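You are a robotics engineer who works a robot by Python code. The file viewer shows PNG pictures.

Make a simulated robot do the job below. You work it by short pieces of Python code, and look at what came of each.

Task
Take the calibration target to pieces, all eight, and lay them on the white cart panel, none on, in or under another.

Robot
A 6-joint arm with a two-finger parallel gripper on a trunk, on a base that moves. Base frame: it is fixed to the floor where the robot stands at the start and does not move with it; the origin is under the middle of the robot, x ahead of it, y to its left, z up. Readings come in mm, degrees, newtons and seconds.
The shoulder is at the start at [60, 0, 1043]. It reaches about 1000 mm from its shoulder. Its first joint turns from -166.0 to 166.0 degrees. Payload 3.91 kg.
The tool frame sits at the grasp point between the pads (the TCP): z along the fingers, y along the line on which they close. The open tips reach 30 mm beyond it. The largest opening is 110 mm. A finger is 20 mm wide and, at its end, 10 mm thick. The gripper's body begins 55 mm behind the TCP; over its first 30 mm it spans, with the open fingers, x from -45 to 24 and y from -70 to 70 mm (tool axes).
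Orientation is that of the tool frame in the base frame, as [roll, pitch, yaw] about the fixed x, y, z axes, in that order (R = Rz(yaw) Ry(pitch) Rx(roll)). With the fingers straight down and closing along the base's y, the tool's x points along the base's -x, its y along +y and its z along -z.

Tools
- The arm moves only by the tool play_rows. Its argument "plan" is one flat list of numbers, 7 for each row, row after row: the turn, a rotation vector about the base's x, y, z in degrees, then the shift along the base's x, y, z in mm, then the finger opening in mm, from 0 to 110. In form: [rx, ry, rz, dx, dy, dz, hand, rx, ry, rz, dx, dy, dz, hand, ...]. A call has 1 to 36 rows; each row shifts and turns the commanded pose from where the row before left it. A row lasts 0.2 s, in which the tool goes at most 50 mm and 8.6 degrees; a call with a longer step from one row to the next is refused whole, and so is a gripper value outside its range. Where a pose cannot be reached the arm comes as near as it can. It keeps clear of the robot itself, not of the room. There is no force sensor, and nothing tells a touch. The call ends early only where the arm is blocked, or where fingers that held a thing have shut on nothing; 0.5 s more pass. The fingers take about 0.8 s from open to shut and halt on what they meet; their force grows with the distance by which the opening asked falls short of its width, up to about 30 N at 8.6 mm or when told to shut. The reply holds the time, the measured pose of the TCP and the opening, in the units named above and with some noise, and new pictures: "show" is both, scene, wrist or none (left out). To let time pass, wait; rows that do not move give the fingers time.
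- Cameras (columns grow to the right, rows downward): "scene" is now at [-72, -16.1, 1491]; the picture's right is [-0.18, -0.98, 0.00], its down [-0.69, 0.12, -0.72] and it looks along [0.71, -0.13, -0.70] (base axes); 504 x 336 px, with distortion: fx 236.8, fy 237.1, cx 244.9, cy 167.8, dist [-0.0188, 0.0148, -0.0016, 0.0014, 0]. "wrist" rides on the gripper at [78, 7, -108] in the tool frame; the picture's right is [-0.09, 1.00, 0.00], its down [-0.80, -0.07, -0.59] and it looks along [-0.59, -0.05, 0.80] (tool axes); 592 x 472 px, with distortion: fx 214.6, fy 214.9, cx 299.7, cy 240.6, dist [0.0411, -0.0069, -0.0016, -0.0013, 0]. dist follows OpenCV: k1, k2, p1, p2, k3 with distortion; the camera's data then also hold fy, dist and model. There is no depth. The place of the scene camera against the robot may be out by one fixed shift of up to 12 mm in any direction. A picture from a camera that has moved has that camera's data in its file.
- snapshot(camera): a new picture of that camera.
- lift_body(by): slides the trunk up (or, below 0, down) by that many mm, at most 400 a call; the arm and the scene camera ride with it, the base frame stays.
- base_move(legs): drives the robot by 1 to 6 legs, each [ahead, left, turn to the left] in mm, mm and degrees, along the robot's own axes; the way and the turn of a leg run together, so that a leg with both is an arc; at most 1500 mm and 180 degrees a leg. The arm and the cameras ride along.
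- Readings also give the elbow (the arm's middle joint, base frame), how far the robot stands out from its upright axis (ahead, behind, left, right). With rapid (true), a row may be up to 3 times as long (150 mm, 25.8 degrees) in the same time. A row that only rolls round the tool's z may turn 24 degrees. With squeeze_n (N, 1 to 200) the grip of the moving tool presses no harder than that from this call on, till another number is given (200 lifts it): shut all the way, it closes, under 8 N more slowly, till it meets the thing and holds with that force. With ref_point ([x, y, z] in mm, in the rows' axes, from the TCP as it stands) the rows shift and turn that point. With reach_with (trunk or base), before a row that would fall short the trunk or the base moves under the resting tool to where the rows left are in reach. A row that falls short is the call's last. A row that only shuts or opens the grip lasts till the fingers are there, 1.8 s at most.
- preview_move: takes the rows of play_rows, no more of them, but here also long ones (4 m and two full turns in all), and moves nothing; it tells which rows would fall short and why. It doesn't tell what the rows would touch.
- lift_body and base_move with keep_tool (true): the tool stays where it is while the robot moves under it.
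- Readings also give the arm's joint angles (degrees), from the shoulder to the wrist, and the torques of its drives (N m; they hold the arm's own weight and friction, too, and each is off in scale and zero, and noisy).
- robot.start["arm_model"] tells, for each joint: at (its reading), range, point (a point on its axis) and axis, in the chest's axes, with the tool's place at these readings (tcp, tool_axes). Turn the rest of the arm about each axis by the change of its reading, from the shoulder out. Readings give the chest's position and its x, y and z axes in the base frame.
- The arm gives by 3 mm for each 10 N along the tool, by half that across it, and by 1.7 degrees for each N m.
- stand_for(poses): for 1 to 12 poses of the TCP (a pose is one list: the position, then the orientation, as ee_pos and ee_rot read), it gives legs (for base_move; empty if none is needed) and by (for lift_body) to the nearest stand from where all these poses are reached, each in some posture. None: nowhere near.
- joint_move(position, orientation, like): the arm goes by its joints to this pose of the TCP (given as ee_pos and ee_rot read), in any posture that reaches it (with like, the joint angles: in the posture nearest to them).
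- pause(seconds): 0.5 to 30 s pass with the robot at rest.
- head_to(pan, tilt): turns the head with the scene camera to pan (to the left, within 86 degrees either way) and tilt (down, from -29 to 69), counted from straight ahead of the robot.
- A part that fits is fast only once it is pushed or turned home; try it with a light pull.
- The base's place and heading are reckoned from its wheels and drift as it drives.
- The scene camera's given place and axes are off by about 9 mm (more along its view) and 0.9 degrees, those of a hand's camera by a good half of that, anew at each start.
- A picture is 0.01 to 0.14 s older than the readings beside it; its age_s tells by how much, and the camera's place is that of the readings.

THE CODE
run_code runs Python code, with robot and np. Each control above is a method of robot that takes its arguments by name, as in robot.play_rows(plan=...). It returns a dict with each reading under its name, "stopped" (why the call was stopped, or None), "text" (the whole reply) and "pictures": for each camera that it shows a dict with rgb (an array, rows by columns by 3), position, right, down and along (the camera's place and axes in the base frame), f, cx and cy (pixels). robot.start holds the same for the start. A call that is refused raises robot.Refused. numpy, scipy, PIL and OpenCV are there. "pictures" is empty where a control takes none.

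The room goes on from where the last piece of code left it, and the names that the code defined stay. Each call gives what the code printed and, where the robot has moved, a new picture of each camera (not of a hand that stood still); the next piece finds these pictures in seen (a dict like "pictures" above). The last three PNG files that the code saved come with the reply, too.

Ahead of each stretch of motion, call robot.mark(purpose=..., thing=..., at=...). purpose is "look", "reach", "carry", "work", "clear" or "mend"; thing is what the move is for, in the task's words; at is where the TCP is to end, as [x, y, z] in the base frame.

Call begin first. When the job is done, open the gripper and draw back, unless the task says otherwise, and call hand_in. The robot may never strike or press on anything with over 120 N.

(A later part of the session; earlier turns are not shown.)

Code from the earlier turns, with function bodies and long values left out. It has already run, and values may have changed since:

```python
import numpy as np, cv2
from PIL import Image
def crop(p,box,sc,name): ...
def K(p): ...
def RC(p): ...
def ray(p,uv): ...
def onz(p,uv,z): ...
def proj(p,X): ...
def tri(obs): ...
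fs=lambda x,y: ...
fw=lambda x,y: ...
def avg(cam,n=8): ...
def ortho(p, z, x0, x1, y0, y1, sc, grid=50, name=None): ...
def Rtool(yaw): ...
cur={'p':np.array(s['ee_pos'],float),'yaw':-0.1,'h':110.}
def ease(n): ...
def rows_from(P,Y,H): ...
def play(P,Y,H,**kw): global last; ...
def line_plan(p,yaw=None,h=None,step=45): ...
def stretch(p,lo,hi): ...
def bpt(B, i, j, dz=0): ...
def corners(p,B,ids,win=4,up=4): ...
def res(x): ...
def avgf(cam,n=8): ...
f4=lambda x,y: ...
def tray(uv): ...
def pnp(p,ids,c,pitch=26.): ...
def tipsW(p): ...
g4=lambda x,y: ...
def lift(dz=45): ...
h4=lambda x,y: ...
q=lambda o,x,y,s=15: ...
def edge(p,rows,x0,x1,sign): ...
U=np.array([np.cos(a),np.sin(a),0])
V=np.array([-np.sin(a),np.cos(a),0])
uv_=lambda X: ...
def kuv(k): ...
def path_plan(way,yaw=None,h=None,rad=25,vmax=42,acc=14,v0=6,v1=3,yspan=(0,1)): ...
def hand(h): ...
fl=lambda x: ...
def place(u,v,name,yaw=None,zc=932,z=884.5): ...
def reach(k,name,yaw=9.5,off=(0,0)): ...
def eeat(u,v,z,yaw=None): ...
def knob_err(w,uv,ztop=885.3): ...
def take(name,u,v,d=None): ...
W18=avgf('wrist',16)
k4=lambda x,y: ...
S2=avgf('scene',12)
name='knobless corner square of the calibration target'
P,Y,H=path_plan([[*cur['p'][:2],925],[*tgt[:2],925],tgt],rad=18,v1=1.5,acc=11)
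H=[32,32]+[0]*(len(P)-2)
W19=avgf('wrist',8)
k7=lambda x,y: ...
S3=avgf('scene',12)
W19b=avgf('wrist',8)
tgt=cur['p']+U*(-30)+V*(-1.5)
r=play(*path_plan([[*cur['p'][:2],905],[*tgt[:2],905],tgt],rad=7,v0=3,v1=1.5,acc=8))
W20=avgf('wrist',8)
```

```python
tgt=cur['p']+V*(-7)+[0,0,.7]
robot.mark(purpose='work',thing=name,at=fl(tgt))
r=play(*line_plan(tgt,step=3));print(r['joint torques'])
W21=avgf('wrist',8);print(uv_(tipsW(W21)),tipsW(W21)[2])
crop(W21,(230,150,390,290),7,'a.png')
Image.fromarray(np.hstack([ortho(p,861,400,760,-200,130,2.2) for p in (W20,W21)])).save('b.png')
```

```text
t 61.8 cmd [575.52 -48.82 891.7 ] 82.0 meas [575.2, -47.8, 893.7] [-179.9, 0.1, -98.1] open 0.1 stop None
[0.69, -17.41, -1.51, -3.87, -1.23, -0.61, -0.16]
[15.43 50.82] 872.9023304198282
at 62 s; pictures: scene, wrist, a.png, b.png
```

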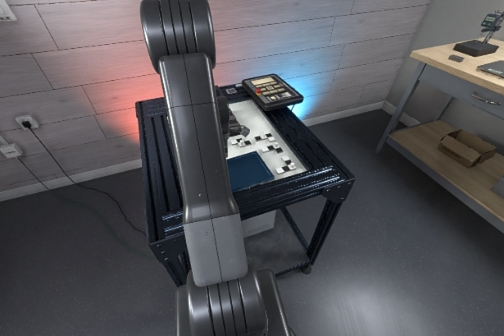

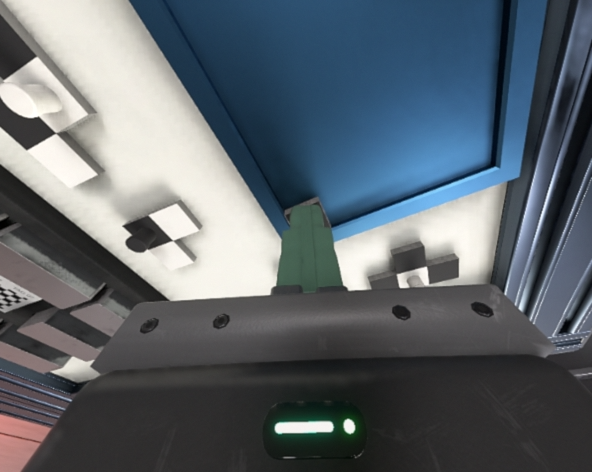

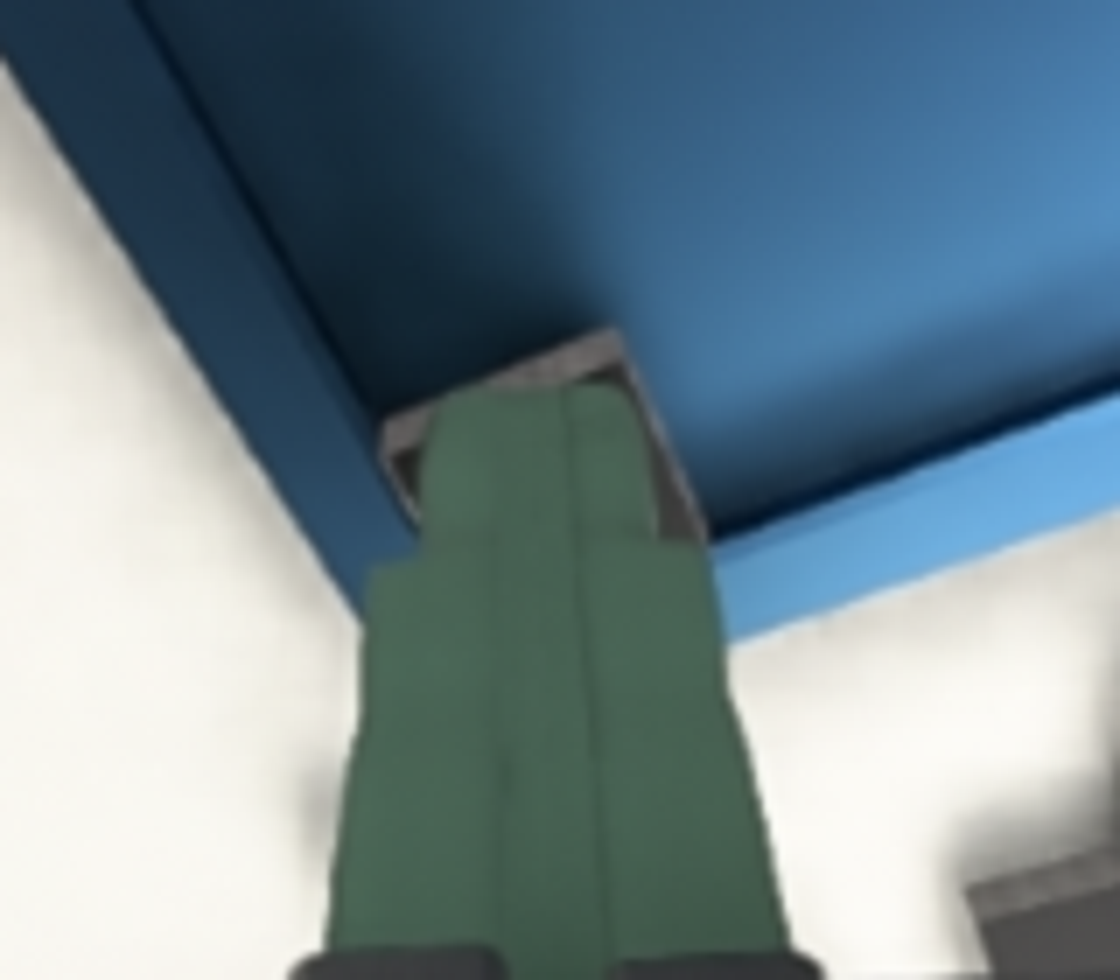

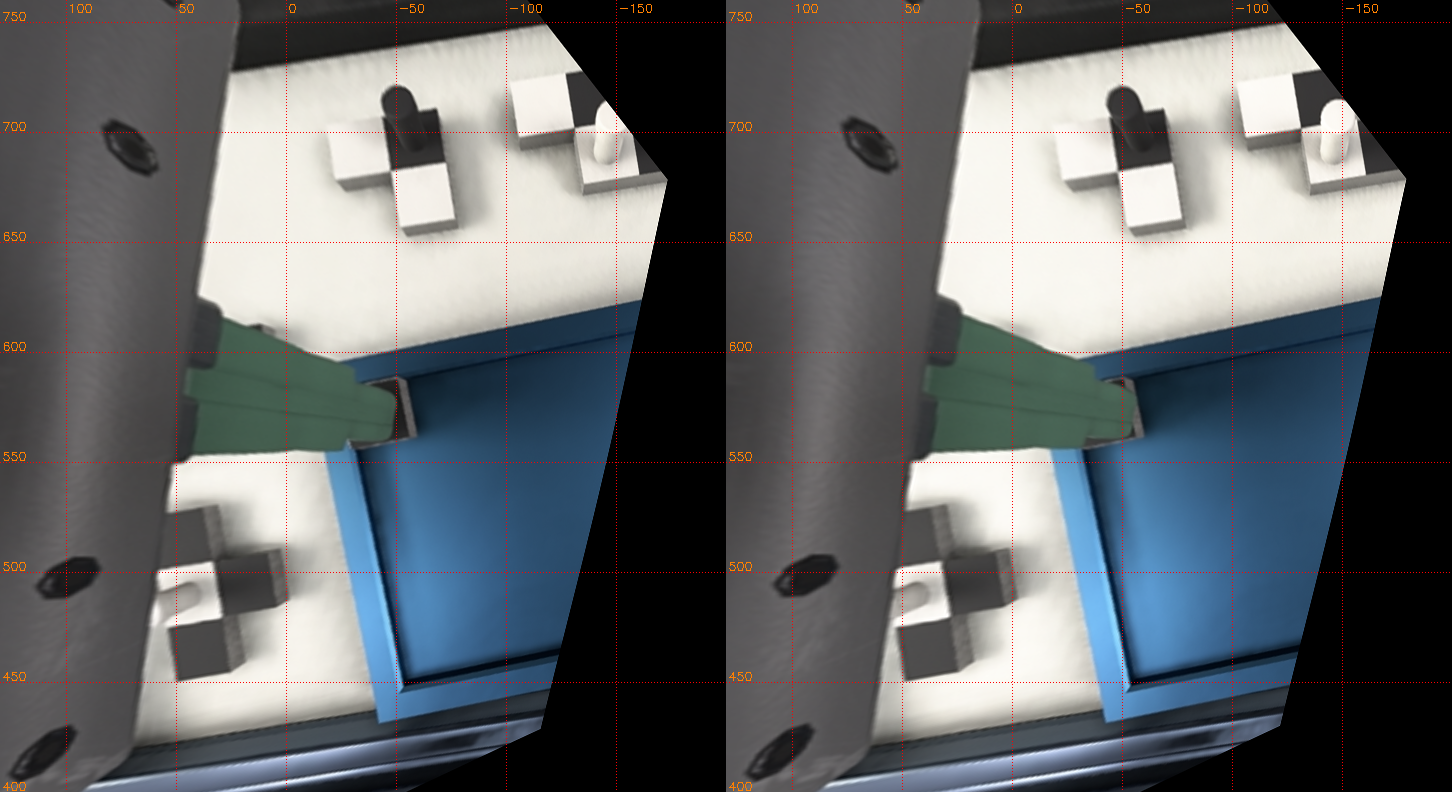

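```python
tgt=np.array([530,70,1060.])
robot.mark(purpose='clear',thing='calibration target',at=fl(tgt))
P,Y,H=path_plan([[*cur['p'][:2],945],tgt],rad=25,v0=4)
H=[0]+[110]*(len(P)-1)
r=play(P,Y,H)
W22=avgf('wrist',12);S4=avgf('scene',12)
crop(S4,(180,95,320,210),8,'a.png')
ortho(W22,861,390,780,-160,140,3,name='b.png')
ortho(S4,858,400,1000,-400,150,1.8,name='c.png');
```

```text
t 64.0 cmd [ 530.   70. 1060.] 82.0 meas [529.8, 69.3, 1060.2] [-179.9, 0.1, -97.8] open 110.1 stop None
at 64 s; pictures: scene, wrist, a.png, b.png, c.png
```

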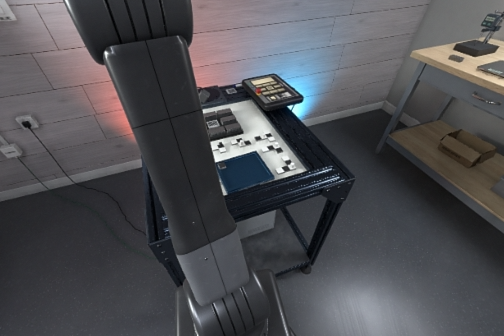

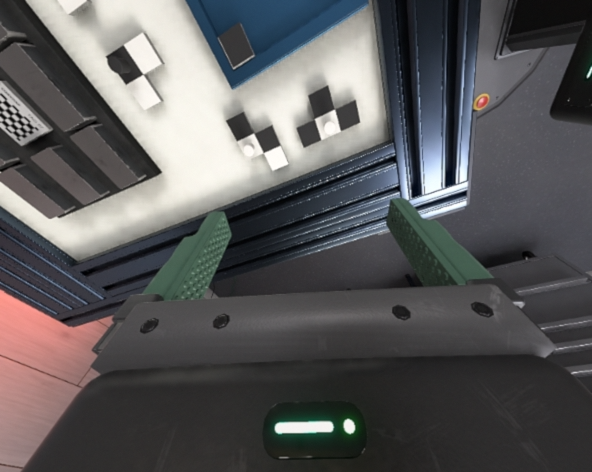

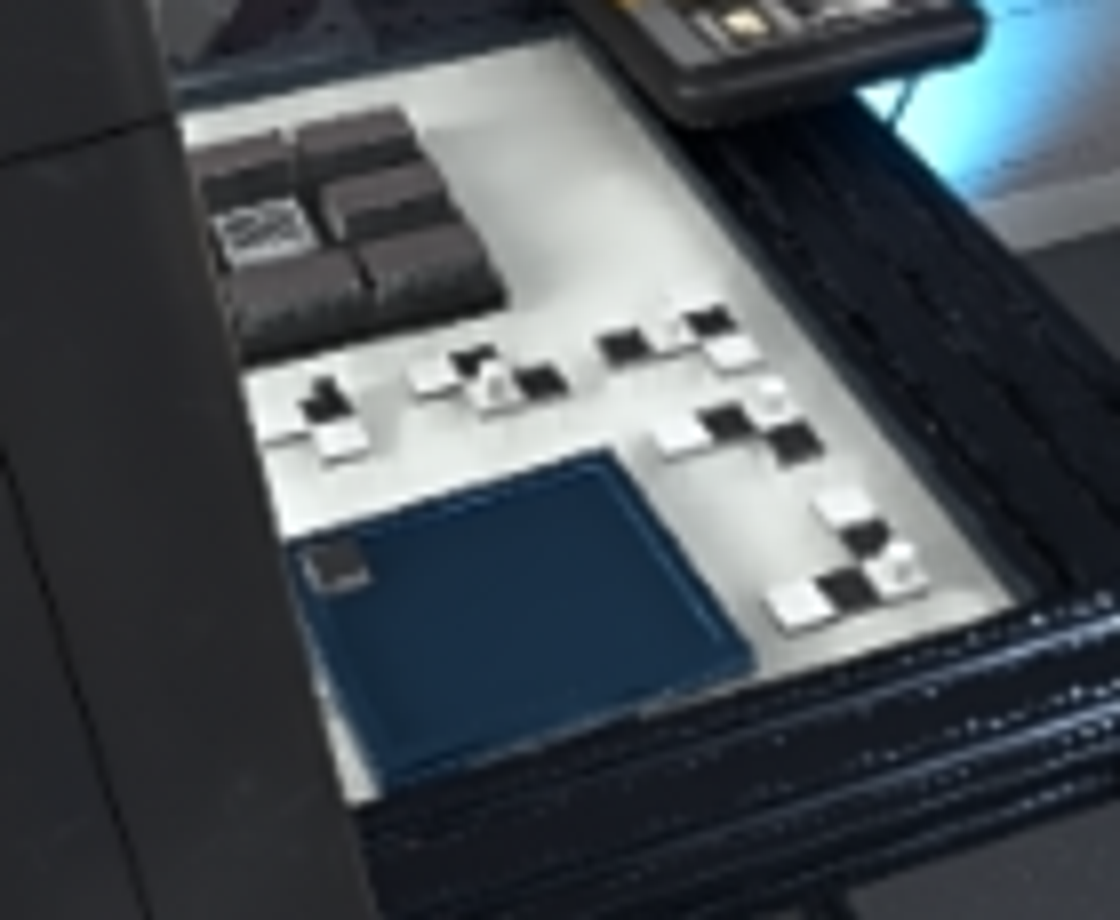

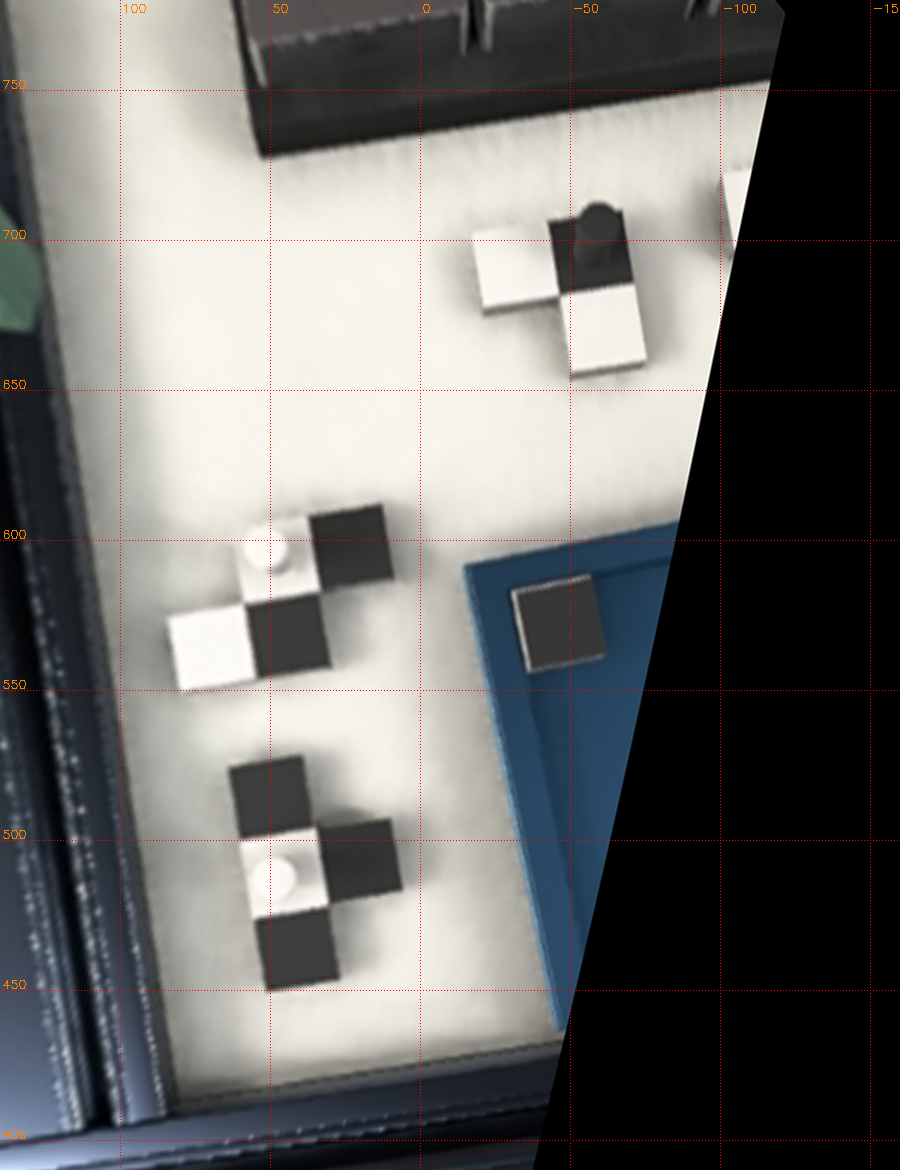

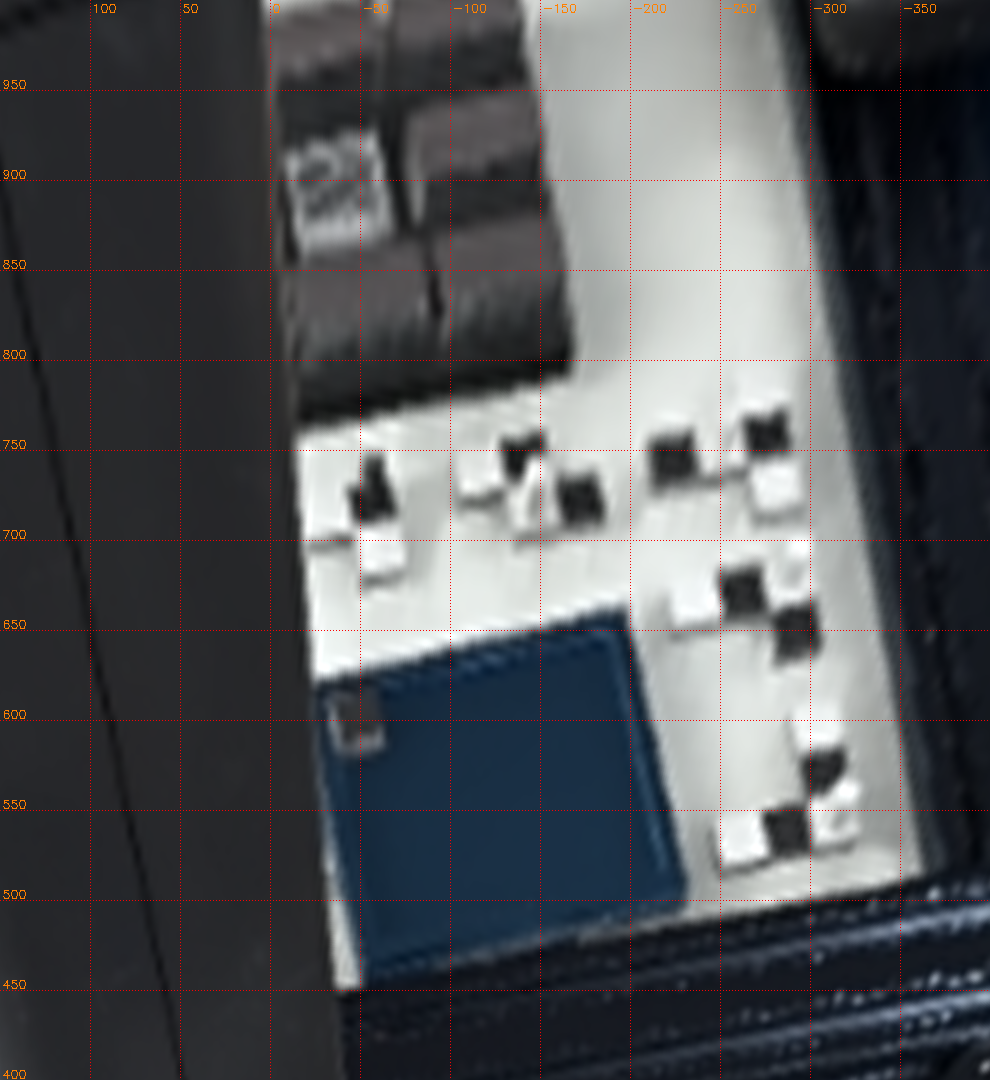

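Request:
hand_in()

```text
Handed in.
```

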